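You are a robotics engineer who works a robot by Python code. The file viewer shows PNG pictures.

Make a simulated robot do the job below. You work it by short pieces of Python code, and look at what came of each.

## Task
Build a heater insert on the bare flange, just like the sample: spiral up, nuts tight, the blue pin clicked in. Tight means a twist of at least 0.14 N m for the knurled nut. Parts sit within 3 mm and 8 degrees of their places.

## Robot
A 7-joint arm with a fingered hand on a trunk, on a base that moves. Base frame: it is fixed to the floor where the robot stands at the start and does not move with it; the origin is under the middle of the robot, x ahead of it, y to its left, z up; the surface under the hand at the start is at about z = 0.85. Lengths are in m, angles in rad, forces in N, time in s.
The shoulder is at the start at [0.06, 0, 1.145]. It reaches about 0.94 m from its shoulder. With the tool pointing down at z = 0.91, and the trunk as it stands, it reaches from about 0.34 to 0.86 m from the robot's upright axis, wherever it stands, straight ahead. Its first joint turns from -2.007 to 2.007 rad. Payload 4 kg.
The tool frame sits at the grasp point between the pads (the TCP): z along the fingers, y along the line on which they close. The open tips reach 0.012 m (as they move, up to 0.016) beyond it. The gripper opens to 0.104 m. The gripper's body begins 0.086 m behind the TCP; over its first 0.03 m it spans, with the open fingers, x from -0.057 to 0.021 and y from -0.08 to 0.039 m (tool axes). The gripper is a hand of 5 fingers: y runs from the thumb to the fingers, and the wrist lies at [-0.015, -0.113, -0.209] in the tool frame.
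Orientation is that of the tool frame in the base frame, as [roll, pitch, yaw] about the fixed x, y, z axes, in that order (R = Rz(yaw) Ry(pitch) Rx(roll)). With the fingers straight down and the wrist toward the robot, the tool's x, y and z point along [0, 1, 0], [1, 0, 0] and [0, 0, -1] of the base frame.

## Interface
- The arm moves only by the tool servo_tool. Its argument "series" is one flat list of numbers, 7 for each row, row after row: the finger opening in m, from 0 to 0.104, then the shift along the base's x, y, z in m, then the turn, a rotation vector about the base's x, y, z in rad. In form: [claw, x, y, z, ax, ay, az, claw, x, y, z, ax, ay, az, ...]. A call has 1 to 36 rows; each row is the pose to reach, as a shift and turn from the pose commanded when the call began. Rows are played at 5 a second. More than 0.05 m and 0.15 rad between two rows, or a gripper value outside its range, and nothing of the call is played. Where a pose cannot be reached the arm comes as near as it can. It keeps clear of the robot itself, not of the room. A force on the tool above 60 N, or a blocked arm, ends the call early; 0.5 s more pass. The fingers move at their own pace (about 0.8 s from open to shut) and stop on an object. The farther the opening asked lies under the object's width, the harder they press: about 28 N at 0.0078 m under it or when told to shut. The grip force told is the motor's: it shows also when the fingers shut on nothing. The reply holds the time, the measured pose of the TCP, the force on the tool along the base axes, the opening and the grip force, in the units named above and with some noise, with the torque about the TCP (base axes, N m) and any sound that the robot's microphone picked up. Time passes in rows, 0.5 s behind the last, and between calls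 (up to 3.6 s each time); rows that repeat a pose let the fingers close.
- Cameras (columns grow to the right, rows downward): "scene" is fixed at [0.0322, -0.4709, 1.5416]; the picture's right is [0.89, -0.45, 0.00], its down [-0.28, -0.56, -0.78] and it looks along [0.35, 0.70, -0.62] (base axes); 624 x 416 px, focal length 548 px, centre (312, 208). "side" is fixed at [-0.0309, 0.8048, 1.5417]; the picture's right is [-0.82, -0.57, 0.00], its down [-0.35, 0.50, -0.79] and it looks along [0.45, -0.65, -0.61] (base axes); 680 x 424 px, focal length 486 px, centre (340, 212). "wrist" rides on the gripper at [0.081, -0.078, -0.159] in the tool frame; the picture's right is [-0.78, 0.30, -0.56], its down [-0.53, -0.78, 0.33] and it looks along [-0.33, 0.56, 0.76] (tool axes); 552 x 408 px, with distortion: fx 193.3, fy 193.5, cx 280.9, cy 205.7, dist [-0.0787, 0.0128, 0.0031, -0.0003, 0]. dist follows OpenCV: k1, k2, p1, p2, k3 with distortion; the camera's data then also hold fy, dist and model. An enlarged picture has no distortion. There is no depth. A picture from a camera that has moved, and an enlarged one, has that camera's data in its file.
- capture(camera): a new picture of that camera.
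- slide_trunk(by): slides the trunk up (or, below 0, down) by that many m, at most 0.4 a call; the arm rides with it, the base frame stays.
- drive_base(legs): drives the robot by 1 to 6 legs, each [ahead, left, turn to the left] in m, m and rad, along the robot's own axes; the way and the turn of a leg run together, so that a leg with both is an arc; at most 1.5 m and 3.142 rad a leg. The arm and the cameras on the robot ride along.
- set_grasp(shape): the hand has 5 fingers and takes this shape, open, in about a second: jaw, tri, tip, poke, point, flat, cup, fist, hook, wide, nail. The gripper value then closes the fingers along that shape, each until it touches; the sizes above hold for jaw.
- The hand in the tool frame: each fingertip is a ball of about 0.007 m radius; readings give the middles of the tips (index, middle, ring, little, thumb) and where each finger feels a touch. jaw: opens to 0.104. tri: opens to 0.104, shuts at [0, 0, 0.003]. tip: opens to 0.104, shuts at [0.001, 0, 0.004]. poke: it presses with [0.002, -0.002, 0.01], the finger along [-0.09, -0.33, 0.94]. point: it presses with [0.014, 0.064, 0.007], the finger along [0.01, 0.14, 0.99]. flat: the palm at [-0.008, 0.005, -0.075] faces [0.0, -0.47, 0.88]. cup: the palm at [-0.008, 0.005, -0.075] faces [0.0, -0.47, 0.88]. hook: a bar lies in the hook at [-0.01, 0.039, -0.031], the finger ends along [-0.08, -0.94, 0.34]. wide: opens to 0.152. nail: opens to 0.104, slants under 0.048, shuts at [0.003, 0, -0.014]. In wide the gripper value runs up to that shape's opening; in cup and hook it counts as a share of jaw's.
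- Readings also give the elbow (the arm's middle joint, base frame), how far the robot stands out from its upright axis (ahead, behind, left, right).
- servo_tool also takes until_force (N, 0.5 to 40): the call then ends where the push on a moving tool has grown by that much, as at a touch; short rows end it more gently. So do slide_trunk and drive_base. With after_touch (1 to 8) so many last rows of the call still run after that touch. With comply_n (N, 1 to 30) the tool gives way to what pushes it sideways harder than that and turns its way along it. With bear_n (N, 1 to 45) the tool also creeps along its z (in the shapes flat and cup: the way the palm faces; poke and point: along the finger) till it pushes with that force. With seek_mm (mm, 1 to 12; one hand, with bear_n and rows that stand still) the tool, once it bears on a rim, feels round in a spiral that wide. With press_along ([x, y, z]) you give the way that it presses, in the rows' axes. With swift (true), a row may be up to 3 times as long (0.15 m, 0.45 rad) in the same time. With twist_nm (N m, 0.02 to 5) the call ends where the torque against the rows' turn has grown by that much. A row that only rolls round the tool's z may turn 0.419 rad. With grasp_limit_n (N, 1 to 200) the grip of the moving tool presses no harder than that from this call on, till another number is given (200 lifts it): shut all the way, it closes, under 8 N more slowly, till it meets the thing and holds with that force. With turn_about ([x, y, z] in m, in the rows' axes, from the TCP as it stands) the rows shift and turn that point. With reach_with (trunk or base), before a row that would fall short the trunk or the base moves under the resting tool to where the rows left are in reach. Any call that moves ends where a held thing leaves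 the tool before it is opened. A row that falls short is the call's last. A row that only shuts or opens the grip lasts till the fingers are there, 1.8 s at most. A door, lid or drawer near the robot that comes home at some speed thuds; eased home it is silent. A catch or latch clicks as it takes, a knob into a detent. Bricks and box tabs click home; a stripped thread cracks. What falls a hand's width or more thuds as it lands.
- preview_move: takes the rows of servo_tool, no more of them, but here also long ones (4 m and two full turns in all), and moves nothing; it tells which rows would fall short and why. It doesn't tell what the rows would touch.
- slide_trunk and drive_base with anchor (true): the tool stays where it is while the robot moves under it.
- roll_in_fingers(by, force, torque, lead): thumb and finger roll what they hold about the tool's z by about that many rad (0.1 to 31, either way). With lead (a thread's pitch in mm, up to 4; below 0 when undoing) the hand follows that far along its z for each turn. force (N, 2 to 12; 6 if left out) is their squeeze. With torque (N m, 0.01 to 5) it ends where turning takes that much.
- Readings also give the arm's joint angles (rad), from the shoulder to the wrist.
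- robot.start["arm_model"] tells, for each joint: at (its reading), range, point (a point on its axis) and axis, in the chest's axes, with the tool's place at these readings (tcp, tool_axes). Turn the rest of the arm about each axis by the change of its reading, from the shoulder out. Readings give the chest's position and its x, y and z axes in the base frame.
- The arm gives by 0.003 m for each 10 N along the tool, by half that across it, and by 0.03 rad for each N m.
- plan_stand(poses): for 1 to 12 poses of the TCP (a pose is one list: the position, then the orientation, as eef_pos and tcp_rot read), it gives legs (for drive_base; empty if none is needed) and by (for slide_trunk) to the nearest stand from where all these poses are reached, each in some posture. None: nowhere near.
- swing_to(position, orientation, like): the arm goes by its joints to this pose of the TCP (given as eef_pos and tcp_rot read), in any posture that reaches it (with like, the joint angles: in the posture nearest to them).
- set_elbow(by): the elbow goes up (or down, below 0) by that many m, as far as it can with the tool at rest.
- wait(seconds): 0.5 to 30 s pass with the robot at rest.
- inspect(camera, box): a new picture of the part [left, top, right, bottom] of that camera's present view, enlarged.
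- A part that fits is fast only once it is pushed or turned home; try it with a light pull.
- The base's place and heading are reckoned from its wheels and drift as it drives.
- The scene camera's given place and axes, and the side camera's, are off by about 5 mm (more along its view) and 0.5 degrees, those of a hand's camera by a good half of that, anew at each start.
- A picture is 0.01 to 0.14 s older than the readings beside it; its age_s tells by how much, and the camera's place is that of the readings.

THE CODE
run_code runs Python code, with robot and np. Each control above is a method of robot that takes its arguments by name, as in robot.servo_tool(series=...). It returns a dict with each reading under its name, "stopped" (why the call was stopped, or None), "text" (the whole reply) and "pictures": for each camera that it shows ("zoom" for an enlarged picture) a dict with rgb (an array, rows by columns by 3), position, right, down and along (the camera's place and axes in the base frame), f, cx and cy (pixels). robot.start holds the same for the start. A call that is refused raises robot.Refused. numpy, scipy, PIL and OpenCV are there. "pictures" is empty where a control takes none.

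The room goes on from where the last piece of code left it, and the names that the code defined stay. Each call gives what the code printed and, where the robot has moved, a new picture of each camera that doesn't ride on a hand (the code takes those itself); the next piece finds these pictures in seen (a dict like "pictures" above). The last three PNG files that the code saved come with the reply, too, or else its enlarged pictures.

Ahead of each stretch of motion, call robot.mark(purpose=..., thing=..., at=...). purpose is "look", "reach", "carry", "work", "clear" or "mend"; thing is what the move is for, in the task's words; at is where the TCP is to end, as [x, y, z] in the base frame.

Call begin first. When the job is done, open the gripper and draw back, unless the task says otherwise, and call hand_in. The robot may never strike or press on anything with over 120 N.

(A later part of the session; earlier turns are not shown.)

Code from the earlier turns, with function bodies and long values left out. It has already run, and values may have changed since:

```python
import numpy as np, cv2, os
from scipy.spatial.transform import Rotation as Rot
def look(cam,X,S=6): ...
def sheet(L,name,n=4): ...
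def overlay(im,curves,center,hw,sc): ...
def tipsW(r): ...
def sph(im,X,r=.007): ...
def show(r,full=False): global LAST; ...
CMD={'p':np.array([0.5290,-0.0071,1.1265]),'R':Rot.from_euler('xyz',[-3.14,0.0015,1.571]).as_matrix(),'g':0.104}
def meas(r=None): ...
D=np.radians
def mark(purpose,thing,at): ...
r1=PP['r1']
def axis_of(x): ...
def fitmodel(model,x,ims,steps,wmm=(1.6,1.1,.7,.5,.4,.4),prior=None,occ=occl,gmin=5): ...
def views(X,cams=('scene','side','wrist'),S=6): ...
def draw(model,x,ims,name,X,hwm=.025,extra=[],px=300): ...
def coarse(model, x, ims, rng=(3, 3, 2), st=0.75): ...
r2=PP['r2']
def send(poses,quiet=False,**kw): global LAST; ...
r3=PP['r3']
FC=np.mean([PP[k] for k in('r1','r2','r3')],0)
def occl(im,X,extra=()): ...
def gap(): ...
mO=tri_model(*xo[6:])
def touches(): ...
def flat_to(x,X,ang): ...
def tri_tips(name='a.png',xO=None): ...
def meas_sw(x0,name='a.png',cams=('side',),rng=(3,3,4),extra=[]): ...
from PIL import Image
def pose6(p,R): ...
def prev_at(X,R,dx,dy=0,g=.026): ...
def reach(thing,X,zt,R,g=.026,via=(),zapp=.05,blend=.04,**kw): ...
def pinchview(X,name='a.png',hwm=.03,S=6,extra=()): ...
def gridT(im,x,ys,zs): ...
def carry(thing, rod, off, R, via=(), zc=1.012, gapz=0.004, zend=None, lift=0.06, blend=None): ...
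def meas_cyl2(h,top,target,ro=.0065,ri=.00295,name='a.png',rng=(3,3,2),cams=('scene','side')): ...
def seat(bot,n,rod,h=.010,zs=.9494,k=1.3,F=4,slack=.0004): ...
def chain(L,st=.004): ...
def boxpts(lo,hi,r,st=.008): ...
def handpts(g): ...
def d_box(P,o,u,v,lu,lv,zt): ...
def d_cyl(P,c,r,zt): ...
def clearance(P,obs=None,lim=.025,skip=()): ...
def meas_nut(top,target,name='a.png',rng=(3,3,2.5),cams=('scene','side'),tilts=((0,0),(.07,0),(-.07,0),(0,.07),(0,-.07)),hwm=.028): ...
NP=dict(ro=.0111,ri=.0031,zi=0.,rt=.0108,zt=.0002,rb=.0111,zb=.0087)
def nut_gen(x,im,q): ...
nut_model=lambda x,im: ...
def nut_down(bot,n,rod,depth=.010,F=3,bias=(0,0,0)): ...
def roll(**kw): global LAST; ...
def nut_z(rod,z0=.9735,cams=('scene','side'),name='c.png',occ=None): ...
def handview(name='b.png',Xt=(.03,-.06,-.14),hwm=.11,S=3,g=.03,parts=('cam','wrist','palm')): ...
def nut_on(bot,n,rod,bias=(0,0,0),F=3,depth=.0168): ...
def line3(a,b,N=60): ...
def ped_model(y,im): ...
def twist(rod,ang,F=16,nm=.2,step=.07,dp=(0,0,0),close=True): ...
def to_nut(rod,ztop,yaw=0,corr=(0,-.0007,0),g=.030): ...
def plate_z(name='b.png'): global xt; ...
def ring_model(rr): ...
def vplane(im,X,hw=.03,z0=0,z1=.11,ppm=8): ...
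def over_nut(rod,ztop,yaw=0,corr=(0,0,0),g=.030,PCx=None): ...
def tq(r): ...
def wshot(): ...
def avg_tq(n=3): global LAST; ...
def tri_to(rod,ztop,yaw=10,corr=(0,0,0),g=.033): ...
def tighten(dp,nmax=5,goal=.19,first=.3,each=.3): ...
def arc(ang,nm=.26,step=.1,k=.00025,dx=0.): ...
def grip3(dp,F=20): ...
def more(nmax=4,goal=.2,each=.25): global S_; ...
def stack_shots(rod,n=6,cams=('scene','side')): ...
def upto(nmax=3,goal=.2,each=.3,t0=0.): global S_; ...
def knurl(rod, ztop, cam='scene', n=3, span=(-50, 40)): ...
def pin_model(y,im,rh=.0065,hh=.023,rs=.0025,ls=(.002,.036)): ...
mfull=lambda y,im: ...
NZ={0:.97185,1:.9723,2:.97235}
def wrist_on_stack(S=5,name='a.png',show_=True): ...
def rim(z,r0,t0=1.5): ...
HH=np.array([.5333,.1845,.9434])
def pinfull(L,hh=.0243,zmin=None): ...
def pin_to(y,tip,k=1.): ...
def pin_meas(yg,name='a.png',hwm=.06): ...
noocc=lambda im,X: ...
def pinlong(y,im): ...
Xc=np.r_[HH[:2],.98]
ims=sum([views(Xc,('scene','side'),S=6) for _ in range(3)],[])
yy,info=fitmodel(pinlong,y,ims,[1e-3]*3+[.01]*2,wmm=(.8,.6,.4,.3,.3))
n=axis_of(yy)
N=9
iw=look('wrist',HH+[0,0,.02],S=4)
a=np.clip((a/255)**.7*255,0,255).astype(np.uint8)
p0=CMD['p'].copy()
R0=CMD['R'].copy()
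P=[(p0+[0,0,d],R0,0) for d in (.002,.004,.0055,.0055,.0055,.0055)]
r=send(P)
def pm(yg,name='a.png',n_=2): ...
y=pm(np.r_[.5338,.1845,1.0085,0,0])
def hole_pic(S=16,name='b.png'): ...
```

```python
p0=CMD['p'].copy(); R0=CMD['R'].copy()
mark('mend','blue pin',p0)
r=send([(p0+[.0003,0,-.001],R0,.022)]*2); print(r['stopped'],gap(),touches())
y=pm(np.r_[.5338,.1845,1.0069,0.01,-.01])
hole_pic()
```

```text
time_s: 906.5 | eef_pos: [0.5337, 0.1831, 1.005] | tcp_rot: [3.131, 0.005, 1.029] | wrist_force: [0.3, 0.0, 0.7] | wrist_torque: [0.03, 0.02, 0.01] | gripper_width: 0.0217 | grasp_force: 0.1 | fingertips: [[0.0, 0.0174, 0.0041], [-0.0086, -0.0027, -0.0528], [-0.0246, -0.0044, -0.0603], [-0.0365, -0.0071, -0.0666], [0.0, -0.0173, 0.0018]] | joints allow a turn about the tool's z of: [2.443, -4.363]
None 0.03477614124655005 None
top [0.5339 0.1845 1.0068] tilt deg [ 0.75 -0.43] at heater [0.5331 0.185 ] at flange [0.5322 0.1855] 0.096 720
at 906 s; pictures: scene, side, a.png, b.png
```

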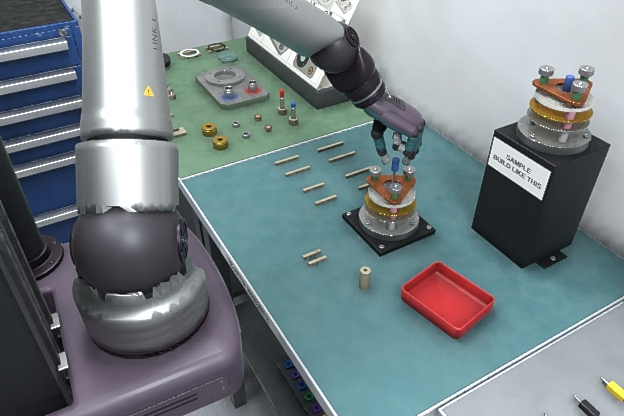

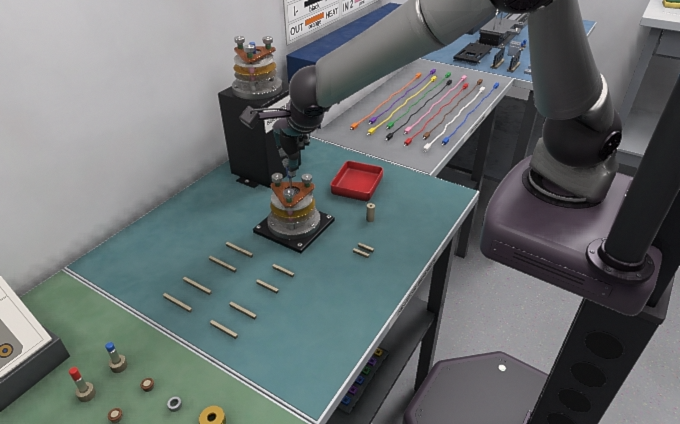

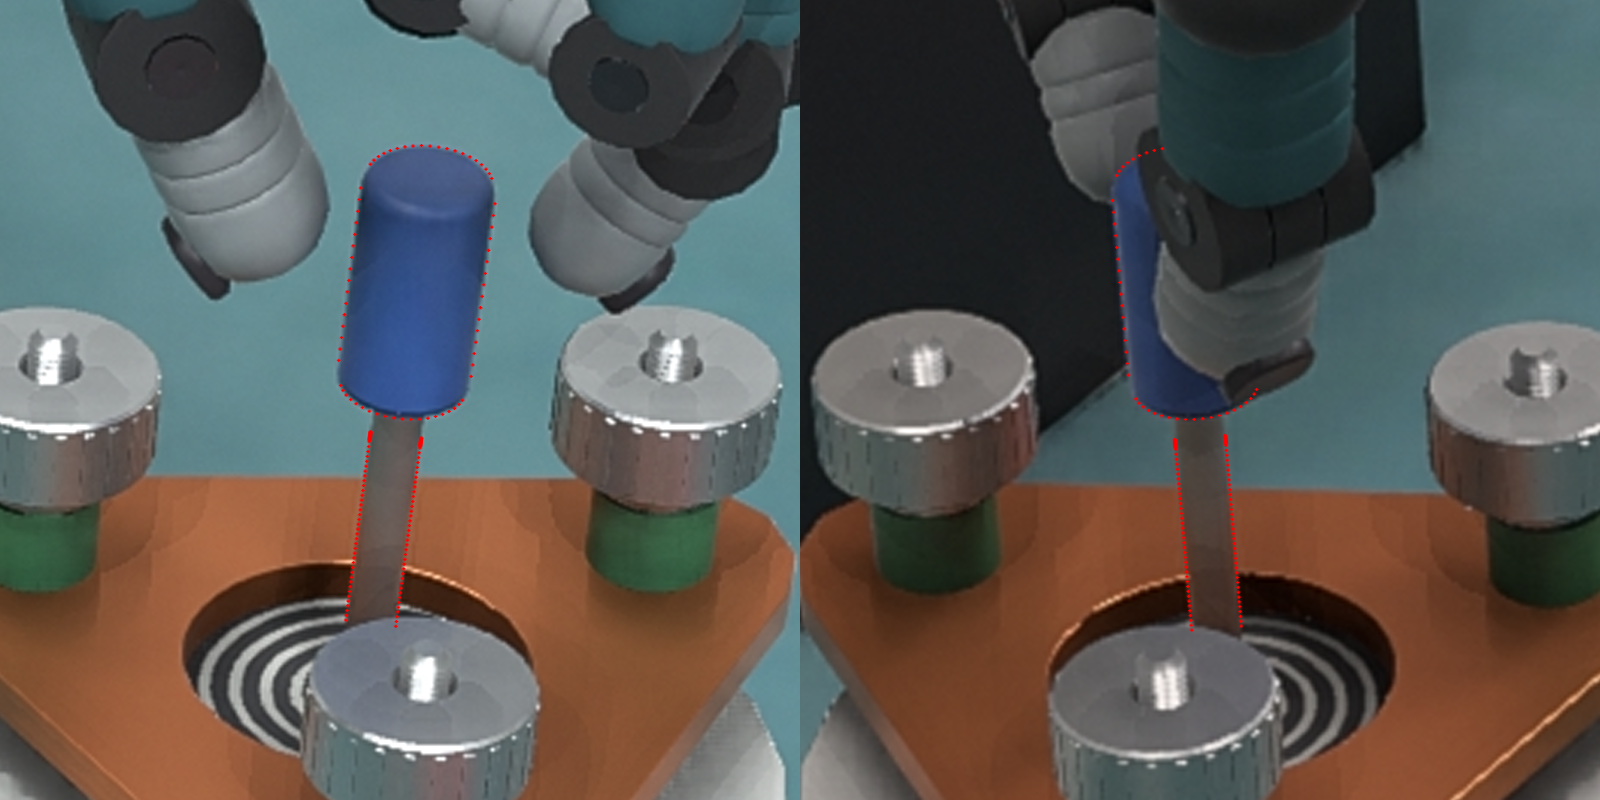

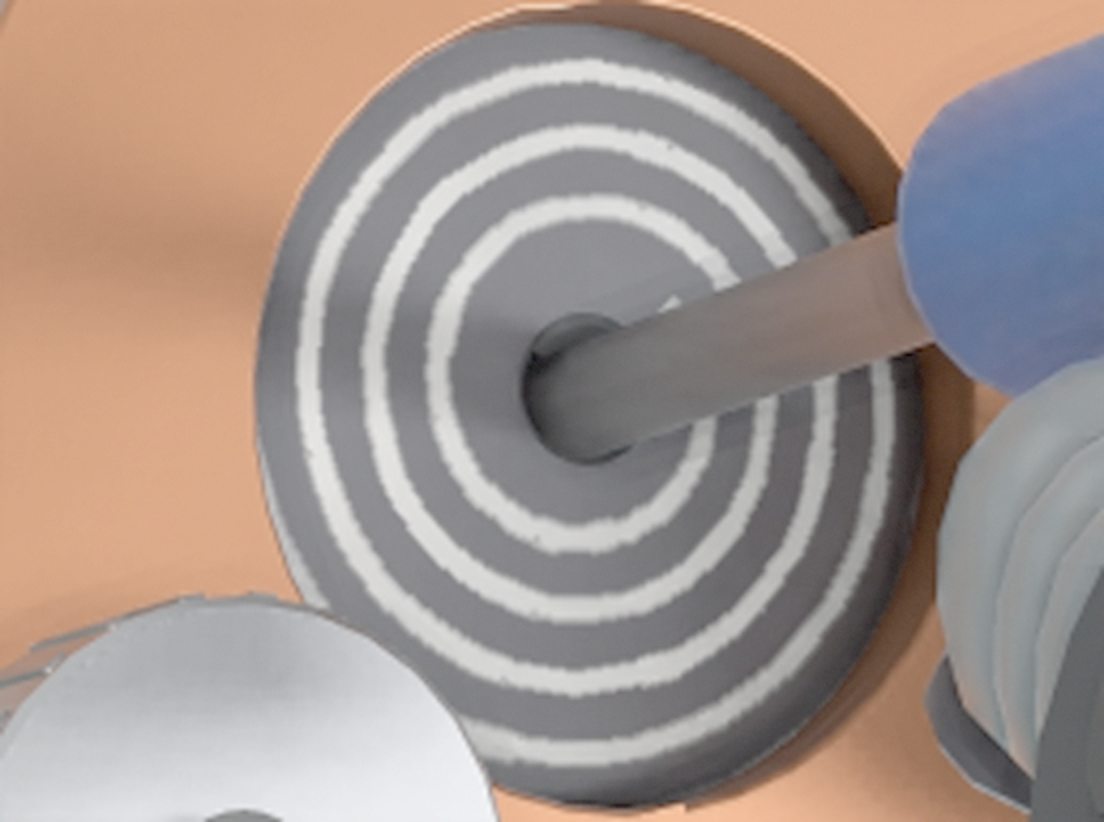

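```python
def stackcam(S=5):
    iw=look('wrist',np.r_[FC[:2],.955],S=S)
    def m(y,im):
        Rr=Rot.from_rotvec(y[3:6]).as_matrix(); o=np.r_[FC[:2],.96]; Pn=[];Tn=[]; cp=(im.c['p']-o-y[:3])@Rr+o
        class I: c=dict(p=cp)
        for i,q in enumerate((r1,r2)):
            P_,T_=nut_gen(np.r_[q[:2],NZ[i],0,0],I,NP); Pn.append(P_); Tn.append(T_)
        P_,T_=mO(np.array([.5328,.1851,.94835,0,0,D(2.9)]),I); Pn.append(P_); Tn.append(T_)
        return (np.vstack(Pn)-o)@Rr.T+o+y[:3],np.vstack(Tn)@Rr.T
    y=coarse(m,np.zeros(6),[iw],(4,4,0),.5)
    y,info=fitmodel(m,y,[iw],[1e-3]*3+[.005]*3,wmm=(1.2,.8,.6,.4,.3,.3),prior=np.diag([.02,.02,.3,1,1,1.]),occ=noocc); print(np.round(y*1000,2),info['med'],info['n'])
    Rr=Rot.from_rotvec(y[3:6]).as_matrix(); o=np.r_[FC[:2],.96]; T=lambda X:(X-o)@Rr.T+o+y[:3]
    return iw,T,Rr,m(y,iw)[0]
iw,T,Rr,pts=stackcam()
def mh(u,im):
    t=np.linspace(D(-10),D(200),40); return T(np.r_[u[:2],.9434]+.00328*np.c_[np.cos(t),np.sin(t),0*t]),np.c_[-np.sin(t),np.cos(t),0*t]@Rr.T
u,info=fitmodel(mh,[.5333,.1845],[iw],[1e-3]*2,wmm=(.6,.4,.3,.3),occ=noocc); print('hole',np.round(u*1000,2),info)
o=np.r_[FC[:2],.96]; hw=iw.c['f']*.05/np.linalg.norm(iw.c['p']-o)
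sheet([overlay(iw,[pts],T(o),hw,450/hw),overlay(iw,[mh(u,iw)[0][::2]],T(np.r_[u[:2],.9434]),hw/4,450/hw*4)],'a.png',2)
print(plate_z('b.png'))
```

```text
[ 1.12 -1.61  0.89 -0.6   1.4  -4.24] 0.122 240
hole [533.71 184.81] {'med': 0.065, 'n': 40, 'sd': array([0.06, 0.07])}
[0.5326 0.1854 0.9483] [-0.3908  0.1422] {'med': 0.098, 'n': 87, 'sd': array([0.09, 0.06, 0.06, 3.36, 2.67])}
[ 0.5326  0.1854  0.9483 -0.0068  0.0025]
at 906 s; pictures: a.png, b.png
```

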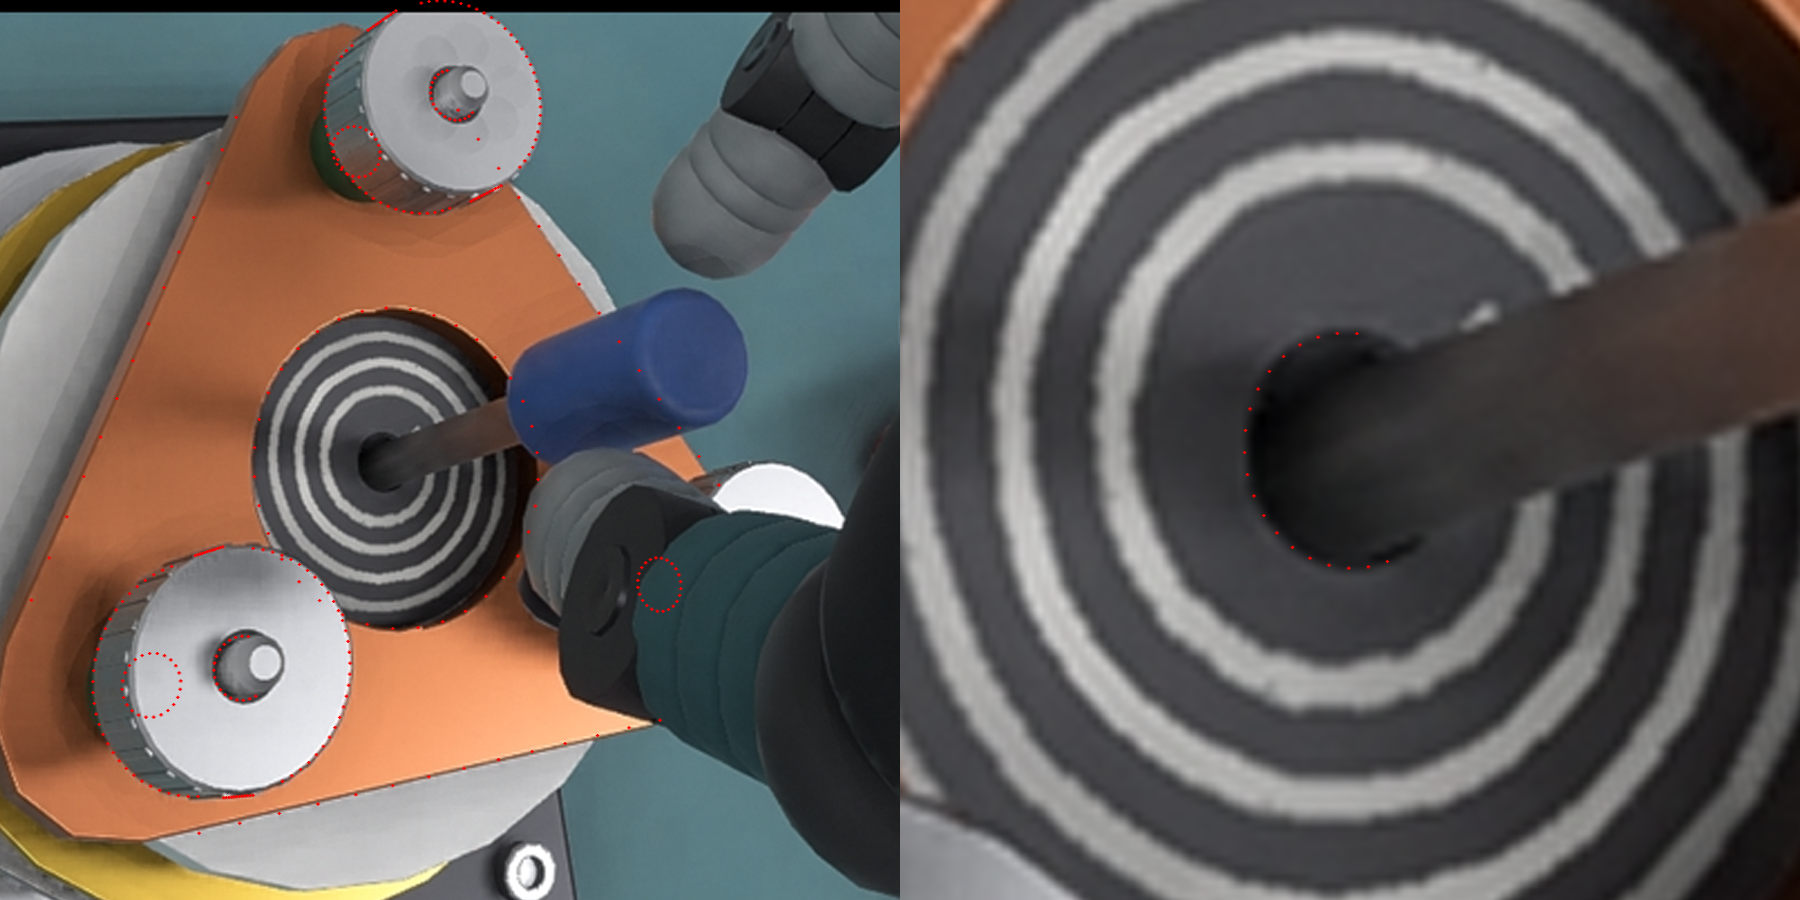

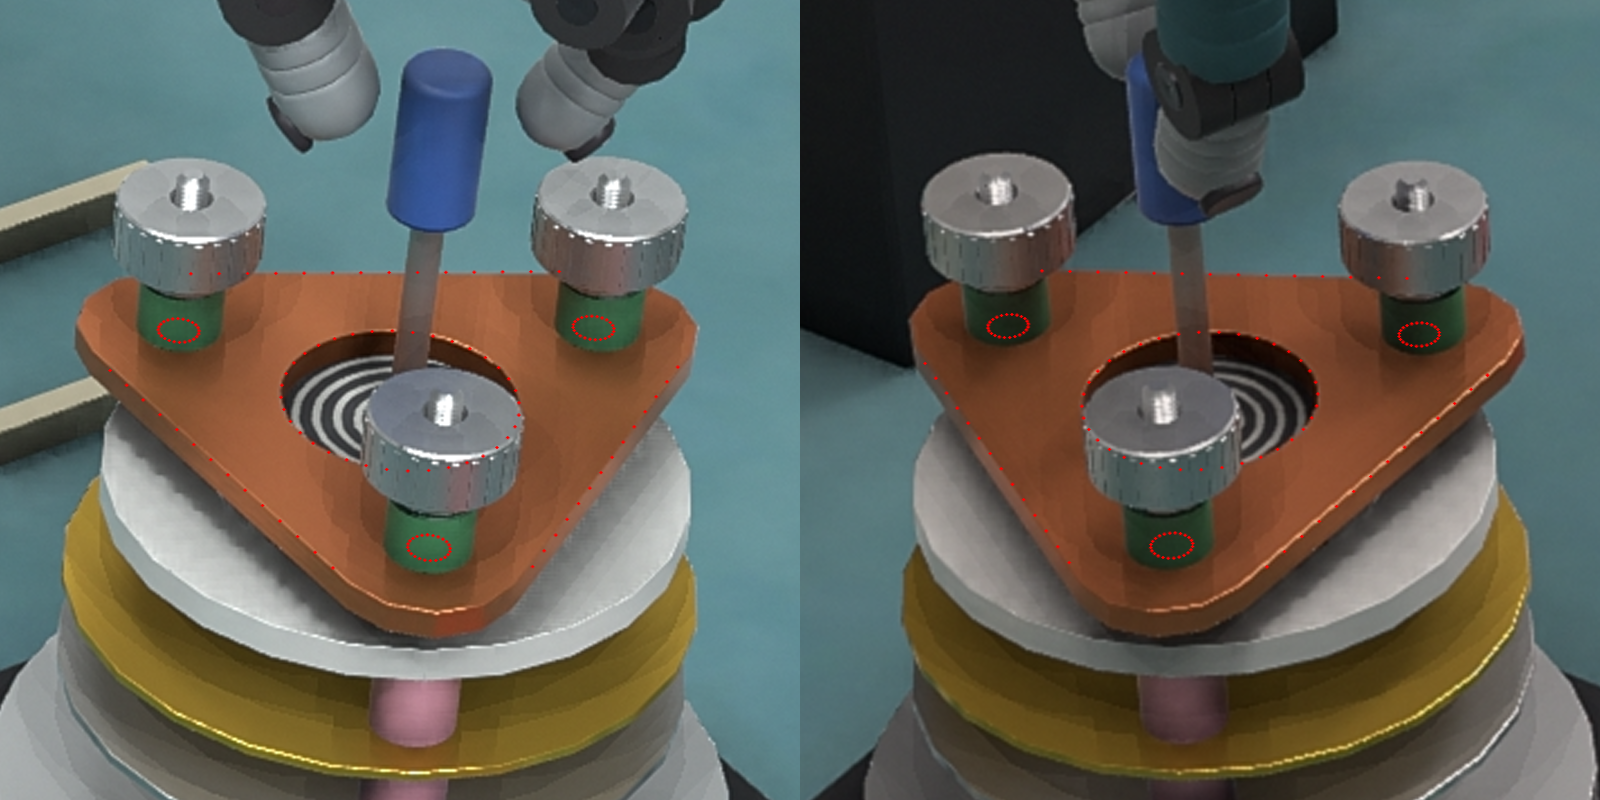

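```python
p0=CMD['p'].copy(); R0=CMD['R'].copy()
mark('reach','blue pin',p0+[0,0,.017])
d=R0@np.array([-.0008,0,0]); d[2]=0
P=[(p0+[0,0,.006],R0,.022),(p0+d*.6+[0,0,.014],R0,.022),(p0+d+[0,0,.017],R0,.016),(p0+d+[0,0,.017],R0,0),(p0+d+[0,0,.017],R0,0)]
r=send(P,grasp_limit_n=14); print(gap(),touches())
pinchview(np.array([.5339,.1845,1.010]),'a.png',hwm=.025,extra=[np.array([[.5339,.1845,z] for z in np.arange(1.007,1.03,.002)])])
```

```text
time_s: 909.0 | eef_pos: [0.5338, 0.1823, 1.0198] | tcp_rot: [3.131, 0.005, 1.029] | wrist_force: [-0.4, 0.3, -0.1] | mean force: [0.06, 0.08, -0.32] | wrist_torque: [0.04, 0.03, -0.01] | gripper_width: 0.0 | grasp_force: 14.0 | fingertips: [[0.0017, 0.0043, 0.0036], [-0.0094, -0.0027, -0.0538], [-0.0247, -0.0058, -0.0603], [-0.0356, -0.0078, -0.0657], [-0.002, -0.0055, 0.003]] | joints allow a turn about the tool's z of: [2.443, -4.363]
0.010492378186092988 None
at 910 s; pictures: scene, side, a.png
```

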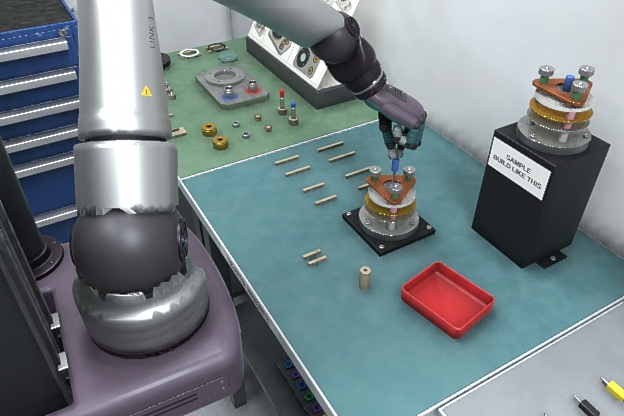

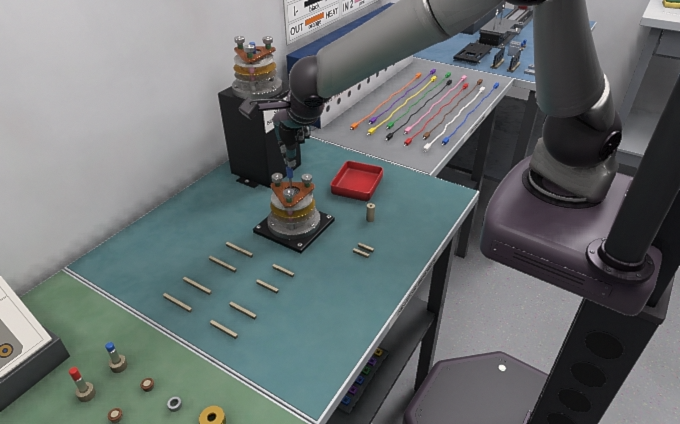

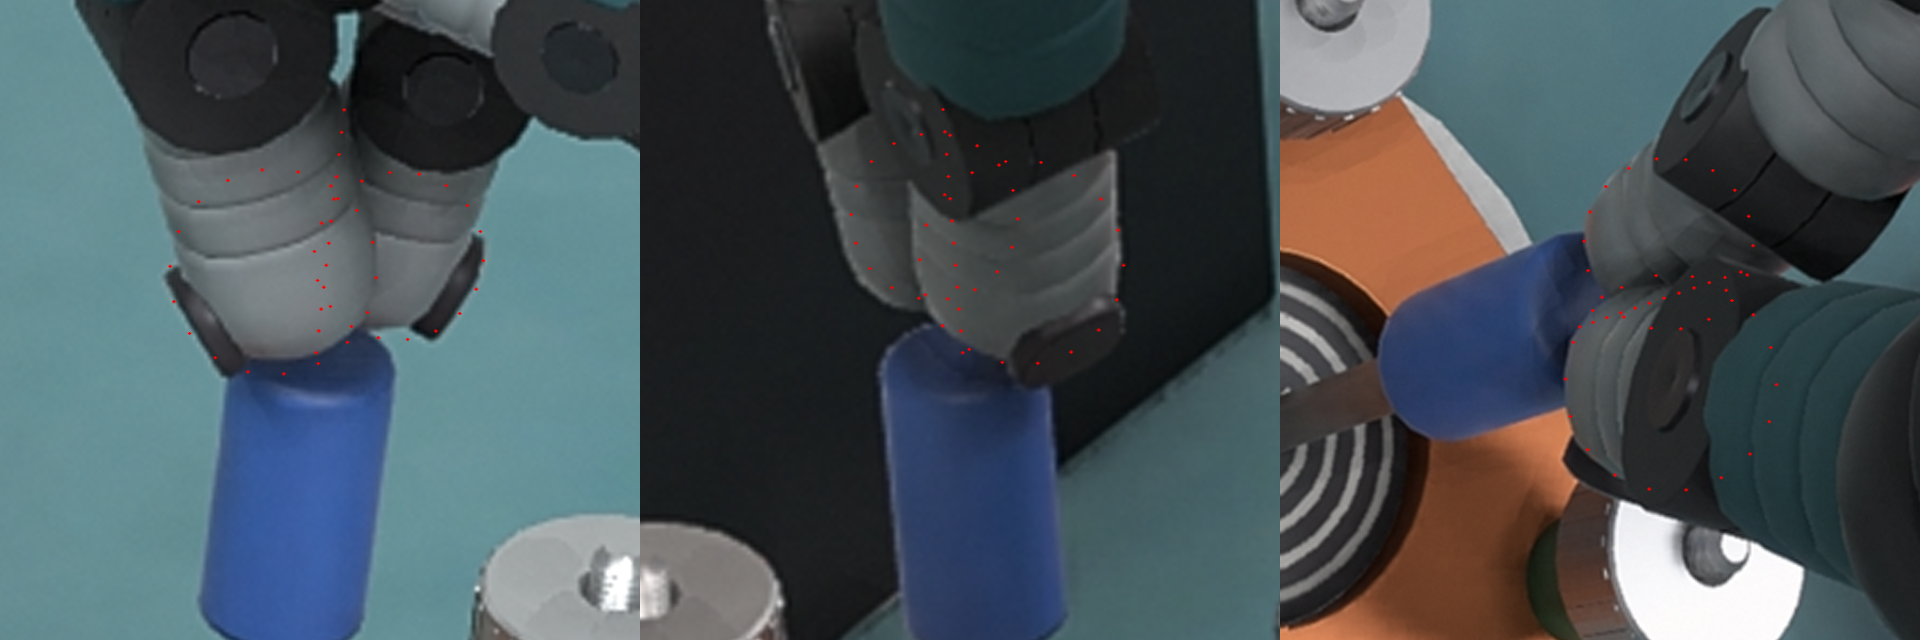

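```python
p0=CMD['p'].copy(); R0=CMD['R'].copy()
mark('work','blue pin',np.r_[p0[:2],.978])
P=[(p0+[-.0003,.0007,-.002],R0,0)]*9
r=send(P,bear_n=12,press_along=[0,0,-1]); print(r['stopped'],gap(),touches())
zt=min(1.0068,meas()[0][2]-.009)
y=pm(np.r_[.5337,.1846,zt,0.01,-.01]) if zt>.985 else None
pinchview(np.array([.5337,.1846,zt]),'b.png',hwm=.03)
```

```text
time_s: 911.9 | eef_pos: [0.5338, 0.1833, 1.0067] | tcp_rot: [3.13, 0.002, 1.029] | wrist_force: [0.1, -0.5, 7.7] | mean force: [0.47, -0.2, 6.62] | wrist_torque: [-0.04, -0.02, -0.03] | gripper_width: 0.0 | grasp_force: 13.9 | fingertips: [[0.0019, 0.0018, 0.0034], [-0.0084, -0.0024, -0.0593], [-0.0249, -0.0054, -0.0648], [-0.0369, -0.0047, -0.0703], [-0.0037, -0.0033, 0.0031]] | joints allow a turn about the tool's z of: [2.443, -4.363]
None 0.007580237463298891 None
top [0.5336 0.1851 0.9983] tilt deg [0.66 0.12] at heater [0.533 0.185] at flange [0.5322 0.1848] 0.079 679
at 912 s; pictures: scene, side, a.png, b.png
```

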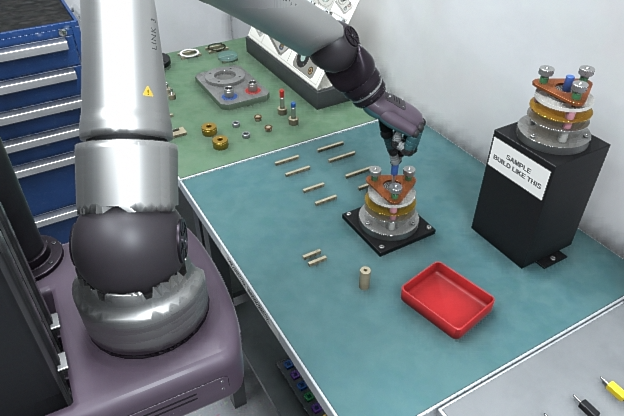

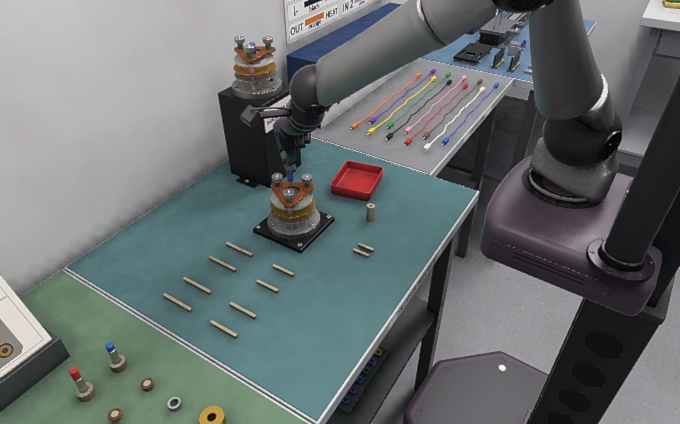

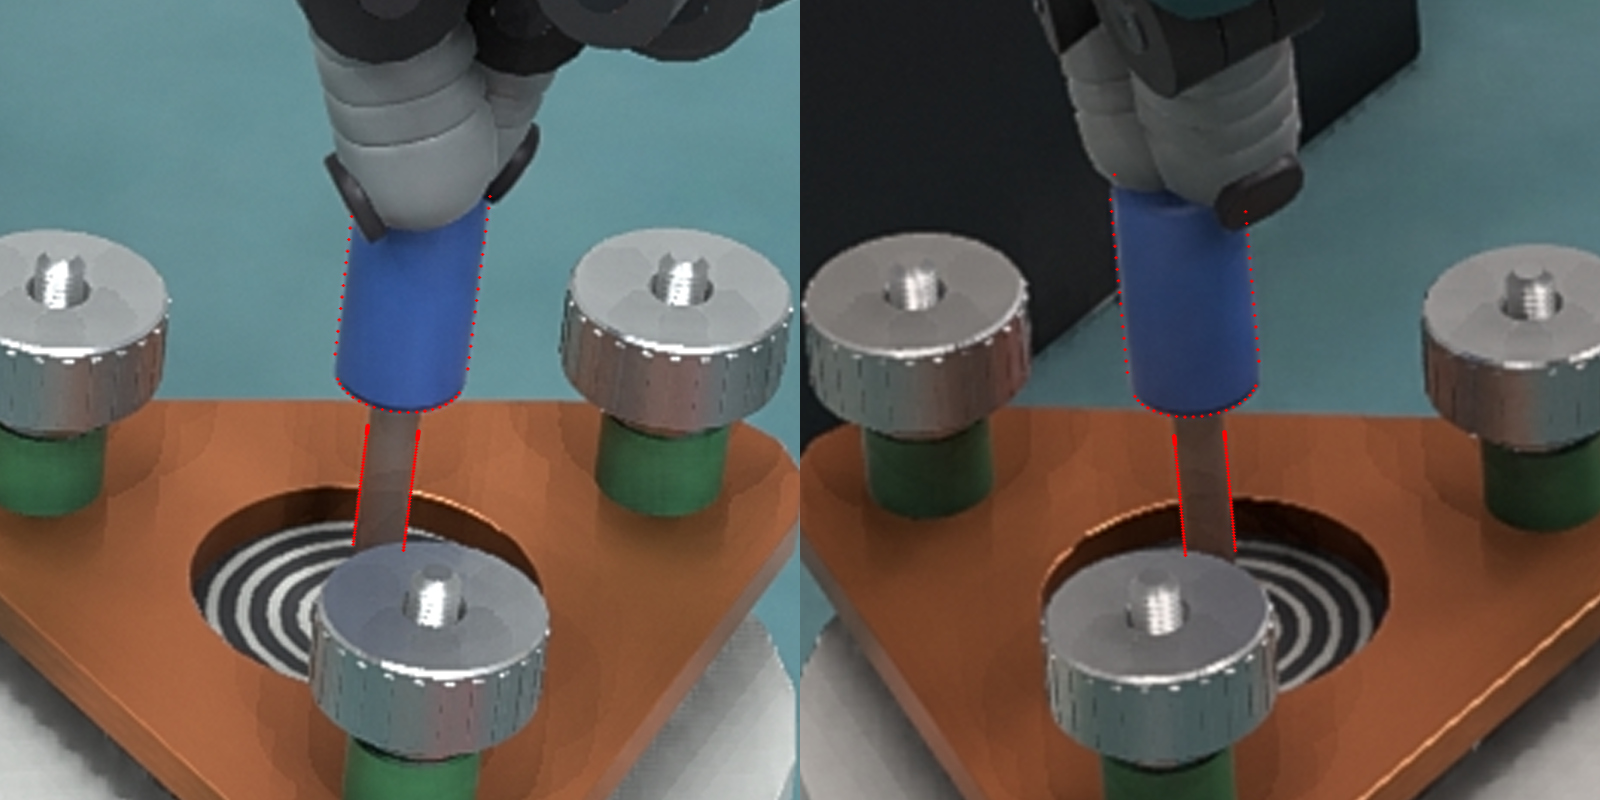

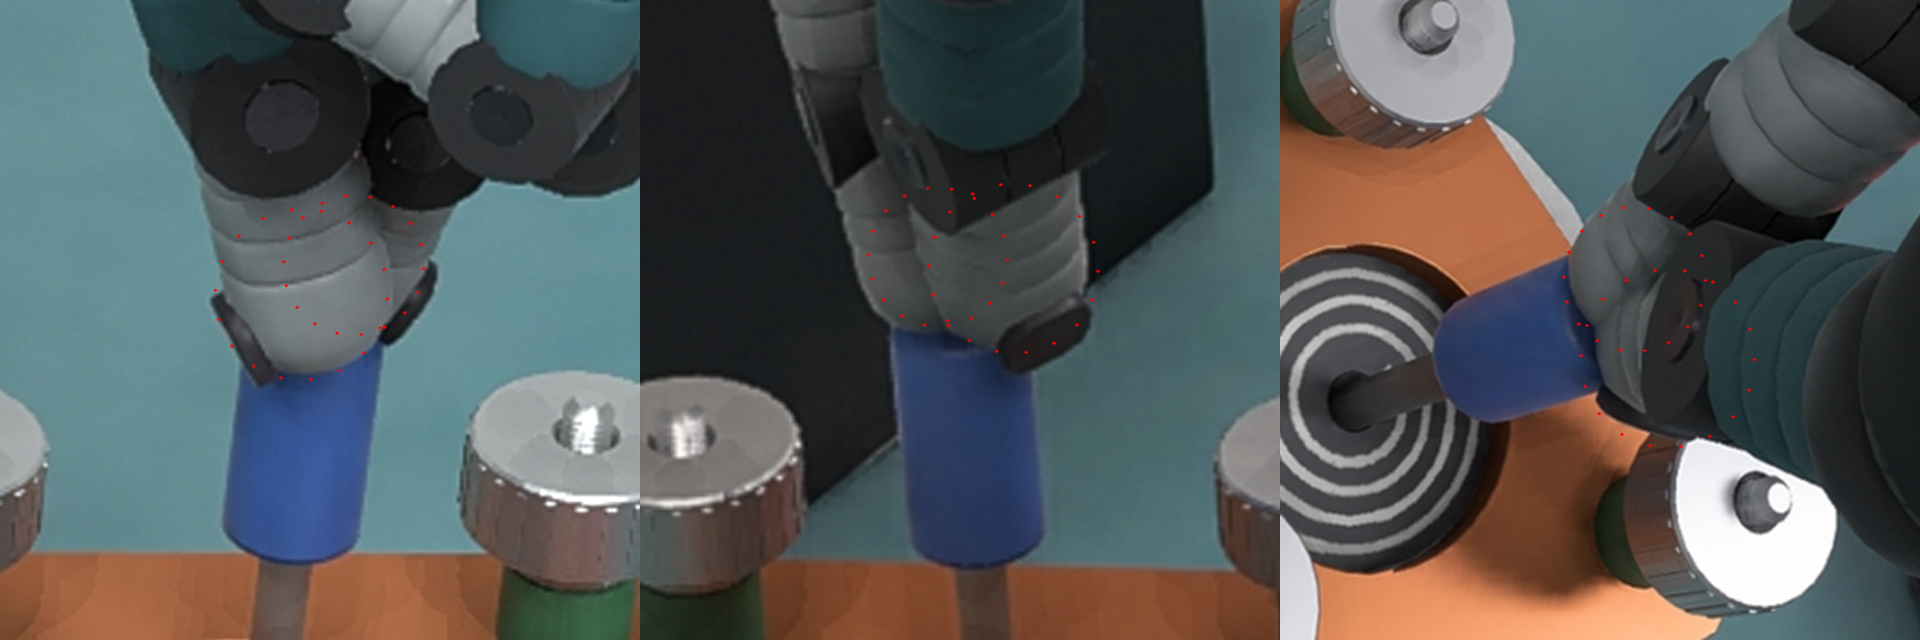

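```python
p0=CMD['p'].copy(); R0=CMD['R'].copy(); print(p0)
mark('work','blue pin',np.r_[p0[:2],.976])
P=[(p0+np.array([-.0004,-.0004,0])*min(1,i/4),R0,0) for i in range(1,21)]
r=send(P,bear_n=15,press_along=[0,0,-1],grasp_limit_n=8); print(r['stopped'],gap(),touches()); print([l for l in r['text'].split('\n') if 'sound' in l or 'click' in l])
zt=meas()[0][2]-.0084; print(zt)
pinchview(np.array([.5333,.185,zt-.005]),'b.png',hwm=.035)
```

```text
[0.5316 0.1836 1.0031]
time_s: 916.3 | eef_pos: [0.5355, 0.1833, 0.9846] | tcp_rot: [3.126, 0.0, 1.029] | wrist_force: [4.6, -3.1, 9.5] | mean force: [4.41, -2.68, 9.97] | wrist_torque: [-0.02, -0.05, -0.01] | gripper_width: 0.0 | grasp_force: 7.6 | fingertips: [[0.0029, -0.0007, 0.0032], [-0.0084, -0.0024, -0.0593], [-0.0255, -0.0037, -0.0661], [-0.0371, -0.0049, -0.0716], [-0.007, 0.0005, 0.0015]] | touch: [[0.002, 0.0021, 0.0081], -, -, -, [-0.0025, -0.0014, 0.0067]] | joints allow a turn about the tool's z of: [2.443, -4.363]
None 0.01011632344283238 [[-0.9, 2.8, 4.9], None, None, None, [4.5, -1.9, 5.2]]
[]
0.9762000000000001
at 916 s; pictures: scene, side, b.png
```

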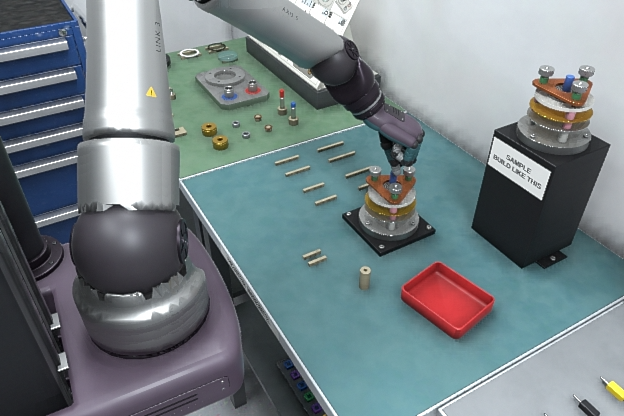

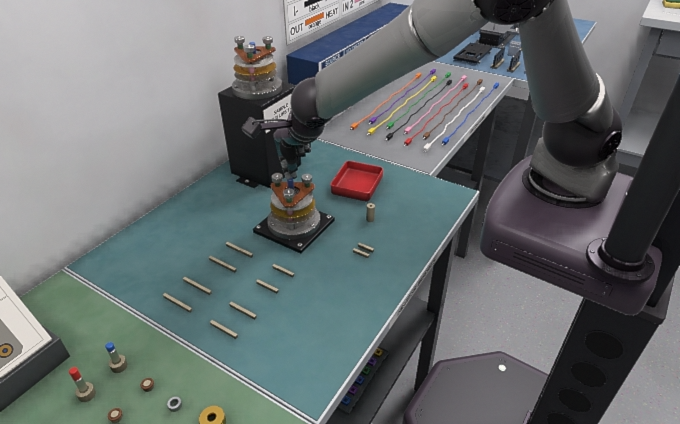

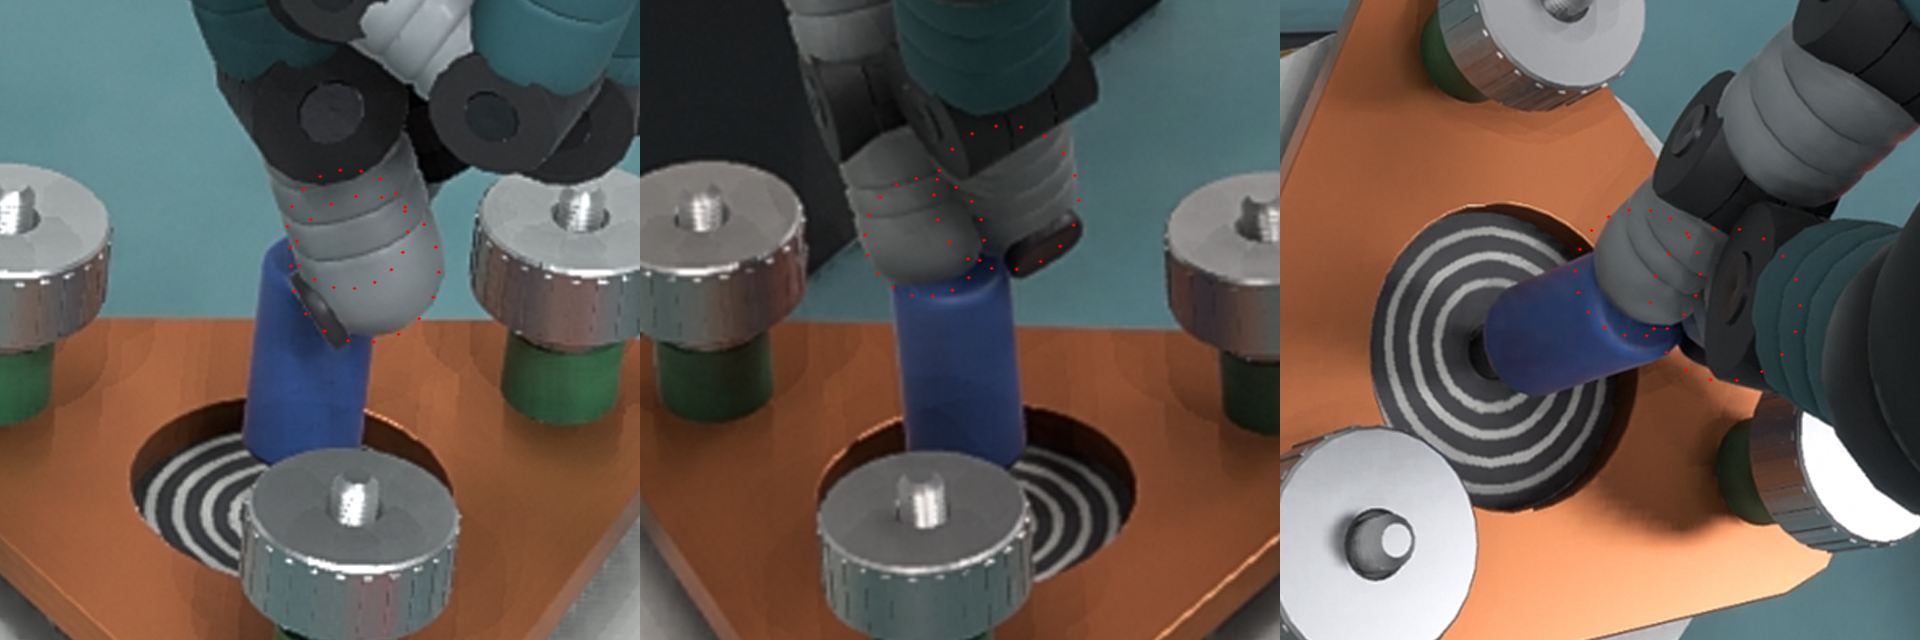

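```python
def headm(y,im,hh=.0243):
    X=y[:3]; n=axis_of(y); v=im.c['p']-X; v-=n*(v@n); v/=np.linalg.norm(v); s_=np.cross(n,v); Pn=[];Tn=[]
    def arc_(r,z,t): Pn.append(X-z*n+r*(np.outer(np.cos(t),v)+np.outer(np.sin(t),s_))); Tn.append(-np.outer(np.sin(t),v)+np.outer(np.cos(t),s_))
    arc_(.0061,.0002,np.linspace(np.pi-1.3,np.pi+1.3,24)); arc_(.0062,hh-.0002,np.linspace(-1.3,1.3,24))
    for sg in(1,-1):
        hs=np.linspace(.002,hh-.002,24); Pn.append(X+sg*.0064*s_-np.outer(hs,n)); Tn.append(np.tile(n,(len(hs),1)))
    return np.vstack(Pn),np.vstack(Tn)
def occ_nuts(im,X):
    o=occl(im,X).copy(); c=im.c['p']
    for q,zt_ in zip((r1,r2,r3),NZ):
        for z in np.linspace(zt_-.010,zt_,6):
            t=(z-X[:,2])/(c[2]-X[:,2]); Q=X+(c-X)*t[:,None]; o|=(t>0)&(np.hypot(Q[:,0]-q[0],Q[:,1]-q[1])<.0122)
    return o
def head_meas(z0,name='a.png'):
    Xc=np.r_[HH[:2],z0-.012]
    ims=sum([views(Xc,('scene','side'),S=6) for _ in range(2)],[])
    best=None
    for dz in (-.002,-.001,0,.001,.002):
        yy,info=fitmodel(headm,np.r_[.5332,.185,z0+dz,0,0],ims,[1e-3]*3+[.01]*2,wmm=(1.1,.8,.6,.4,.3,.3),occ=occ_nuts,prior=np.diag([.02,.02,.02,.3,.3]))
        if best is None or info['n']>best[1]['n']: best=(yy,info)
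    yy,info=best; print('top',np.round(yy[:3],5),'tilt',np.round(np.degrees(yy[3:5]),2),info)
    L=[]
    for im in ims[:2]:
        hw=im.c['f']*.03/np.linalg.norm(im.c['p']-Xc); Q=headm(yy,im)[0]; L.append(overlay(im,[Q[~occ_nuts(im,Q)]],Xc,hw,400/hw))
    sheet(L,name,2); return yy
y=head_meas(.9775)
```

```text
top [0.5334 0.1858 0.9748] tilt [0.66 0.49] {'med': 0.102, 'n': 210, 'sd': array([0.05, 0.06, 0.09, 3.54, 3.64])}
at 916 s; pictures: a.png
```

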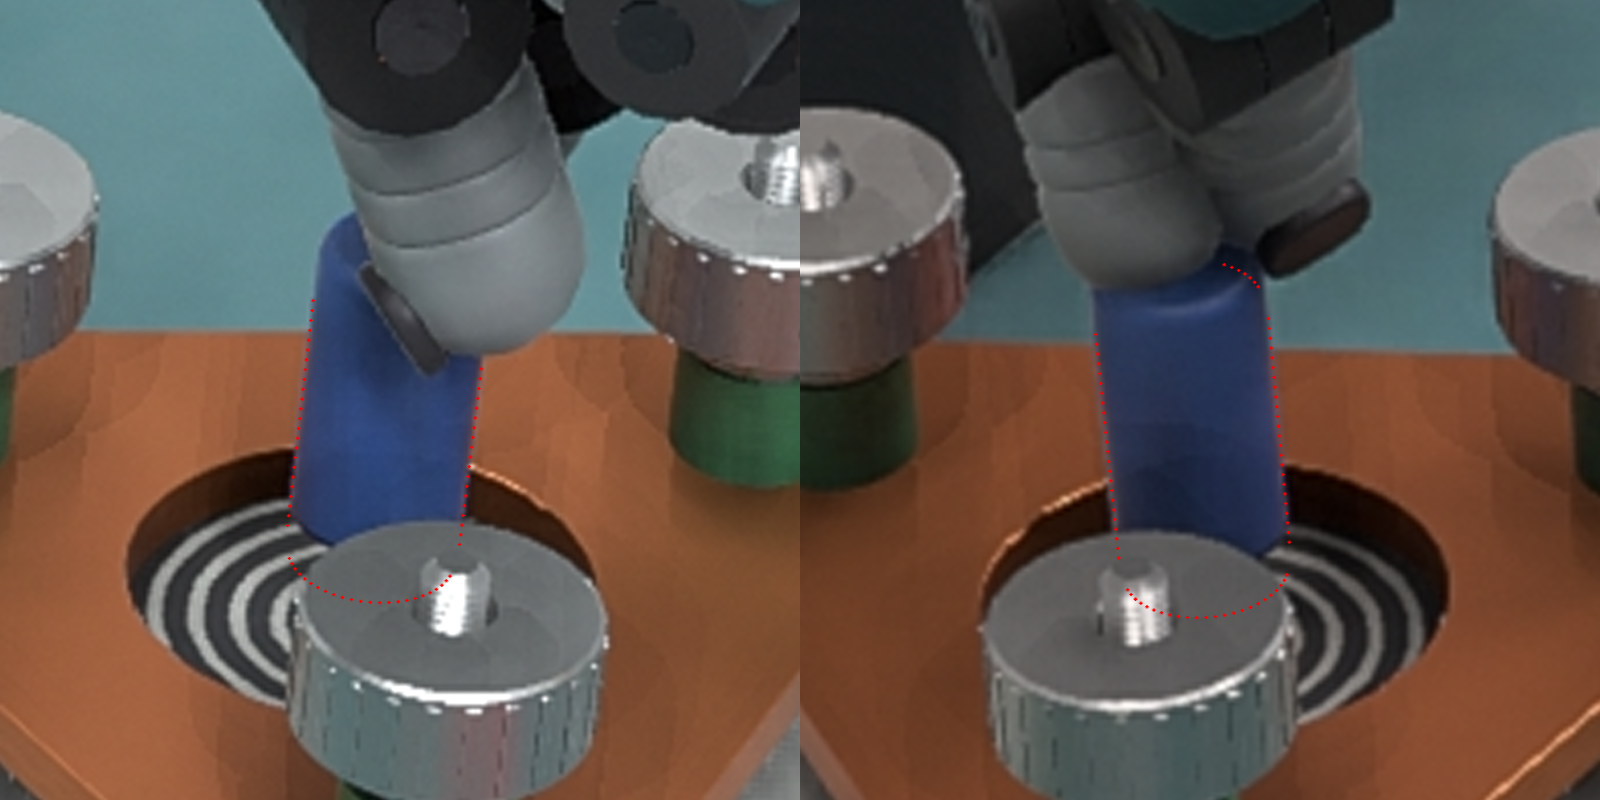

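```python
p0=CMD['p'].copy(); R0=CMD['R'].copy(); print(p0)
mark('reach','blue pin',np.r_[p0[:2],.992])
P=[(p0+[0,0,.006],R0,0),(p0+[0,0,.016],R0,.006),(p0+[0,0,.027],R0,.012),(p0+[0,0,.031],R0,.012)]
r=send(P,grasp_limit_n=25)
LAST=robot.set_grasp(shape='poke'); CMD['g']=.104; show(LAST)
print(NZ)
y=head_meas(.979)
handview() if False else None
Xv=np.array([.5333,.185,1.01]); L=[]
T=tipsW(LAST)
for im in views(Xv,S=3):
    hw=im.c['f']*.075/np.linalg.norm(im.c['p']-Xv); L.append(overlay(im,[sph(im,t,.0065)[::2] for t in T],Xv,hw,320/hw))
sheet(L,'b.png',3)
```

```text
[0.5312 0.1832 0.9801]
time_s: 917.7 | eef_pos: [0.5327, 0.1825, 1.0104] | tcp_rot: [3.132, 0.005, 1.031] | wrist_force: [0.1, 0.2, 0.2] | wrist_torque: [0.03, -0.01, 0.01] | gripper_width: 0.0119 | grasp_force: 0.1 | fingertips: [[0.0007, 0.0129, 0.0042], [-0.0094, -0.0029, -0.0467], [-0.0253, -0.007, -0.056], [-0.0358, -0.0079, -0.0625], [0.0009, -0.0141, 0.0023]] | joints allow a turn about the tool's z of: [2.443, -4.363]
time_s: 919.3 | eef_pos: [0.5329, 0.1826, 1.0103] | tcp_rot: [3.132, 0.005, 1.031] | wrist_force: [0.3, 0.6, 0.5] | wrist_torque: [-0.02, -0.03, -0.02] | gripper_width: 0.0 | grasp_force: 0.1 | fingertips: [[0.0012, 0.0054, 0.0039], [-0.0101, -0.0044, -0.0407], [-0.0259, -0.0065, -0.0525], [-0.0389, -0.0081, -0.057], [0.0112, 0.0002, -0.0389]]
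{0: 0.97185, 1: 0.9723, 2: 0.97235}
top [0.5332 0.1852 0.9782] tilt [ 0.1  -0.05] {'med': 0.093, 'n': 328, 'sd': array([0.05, 0.05, 0.04, 3.19, 3.52])}
at 919 s; pictures: scene, side, a.png, b.png
```

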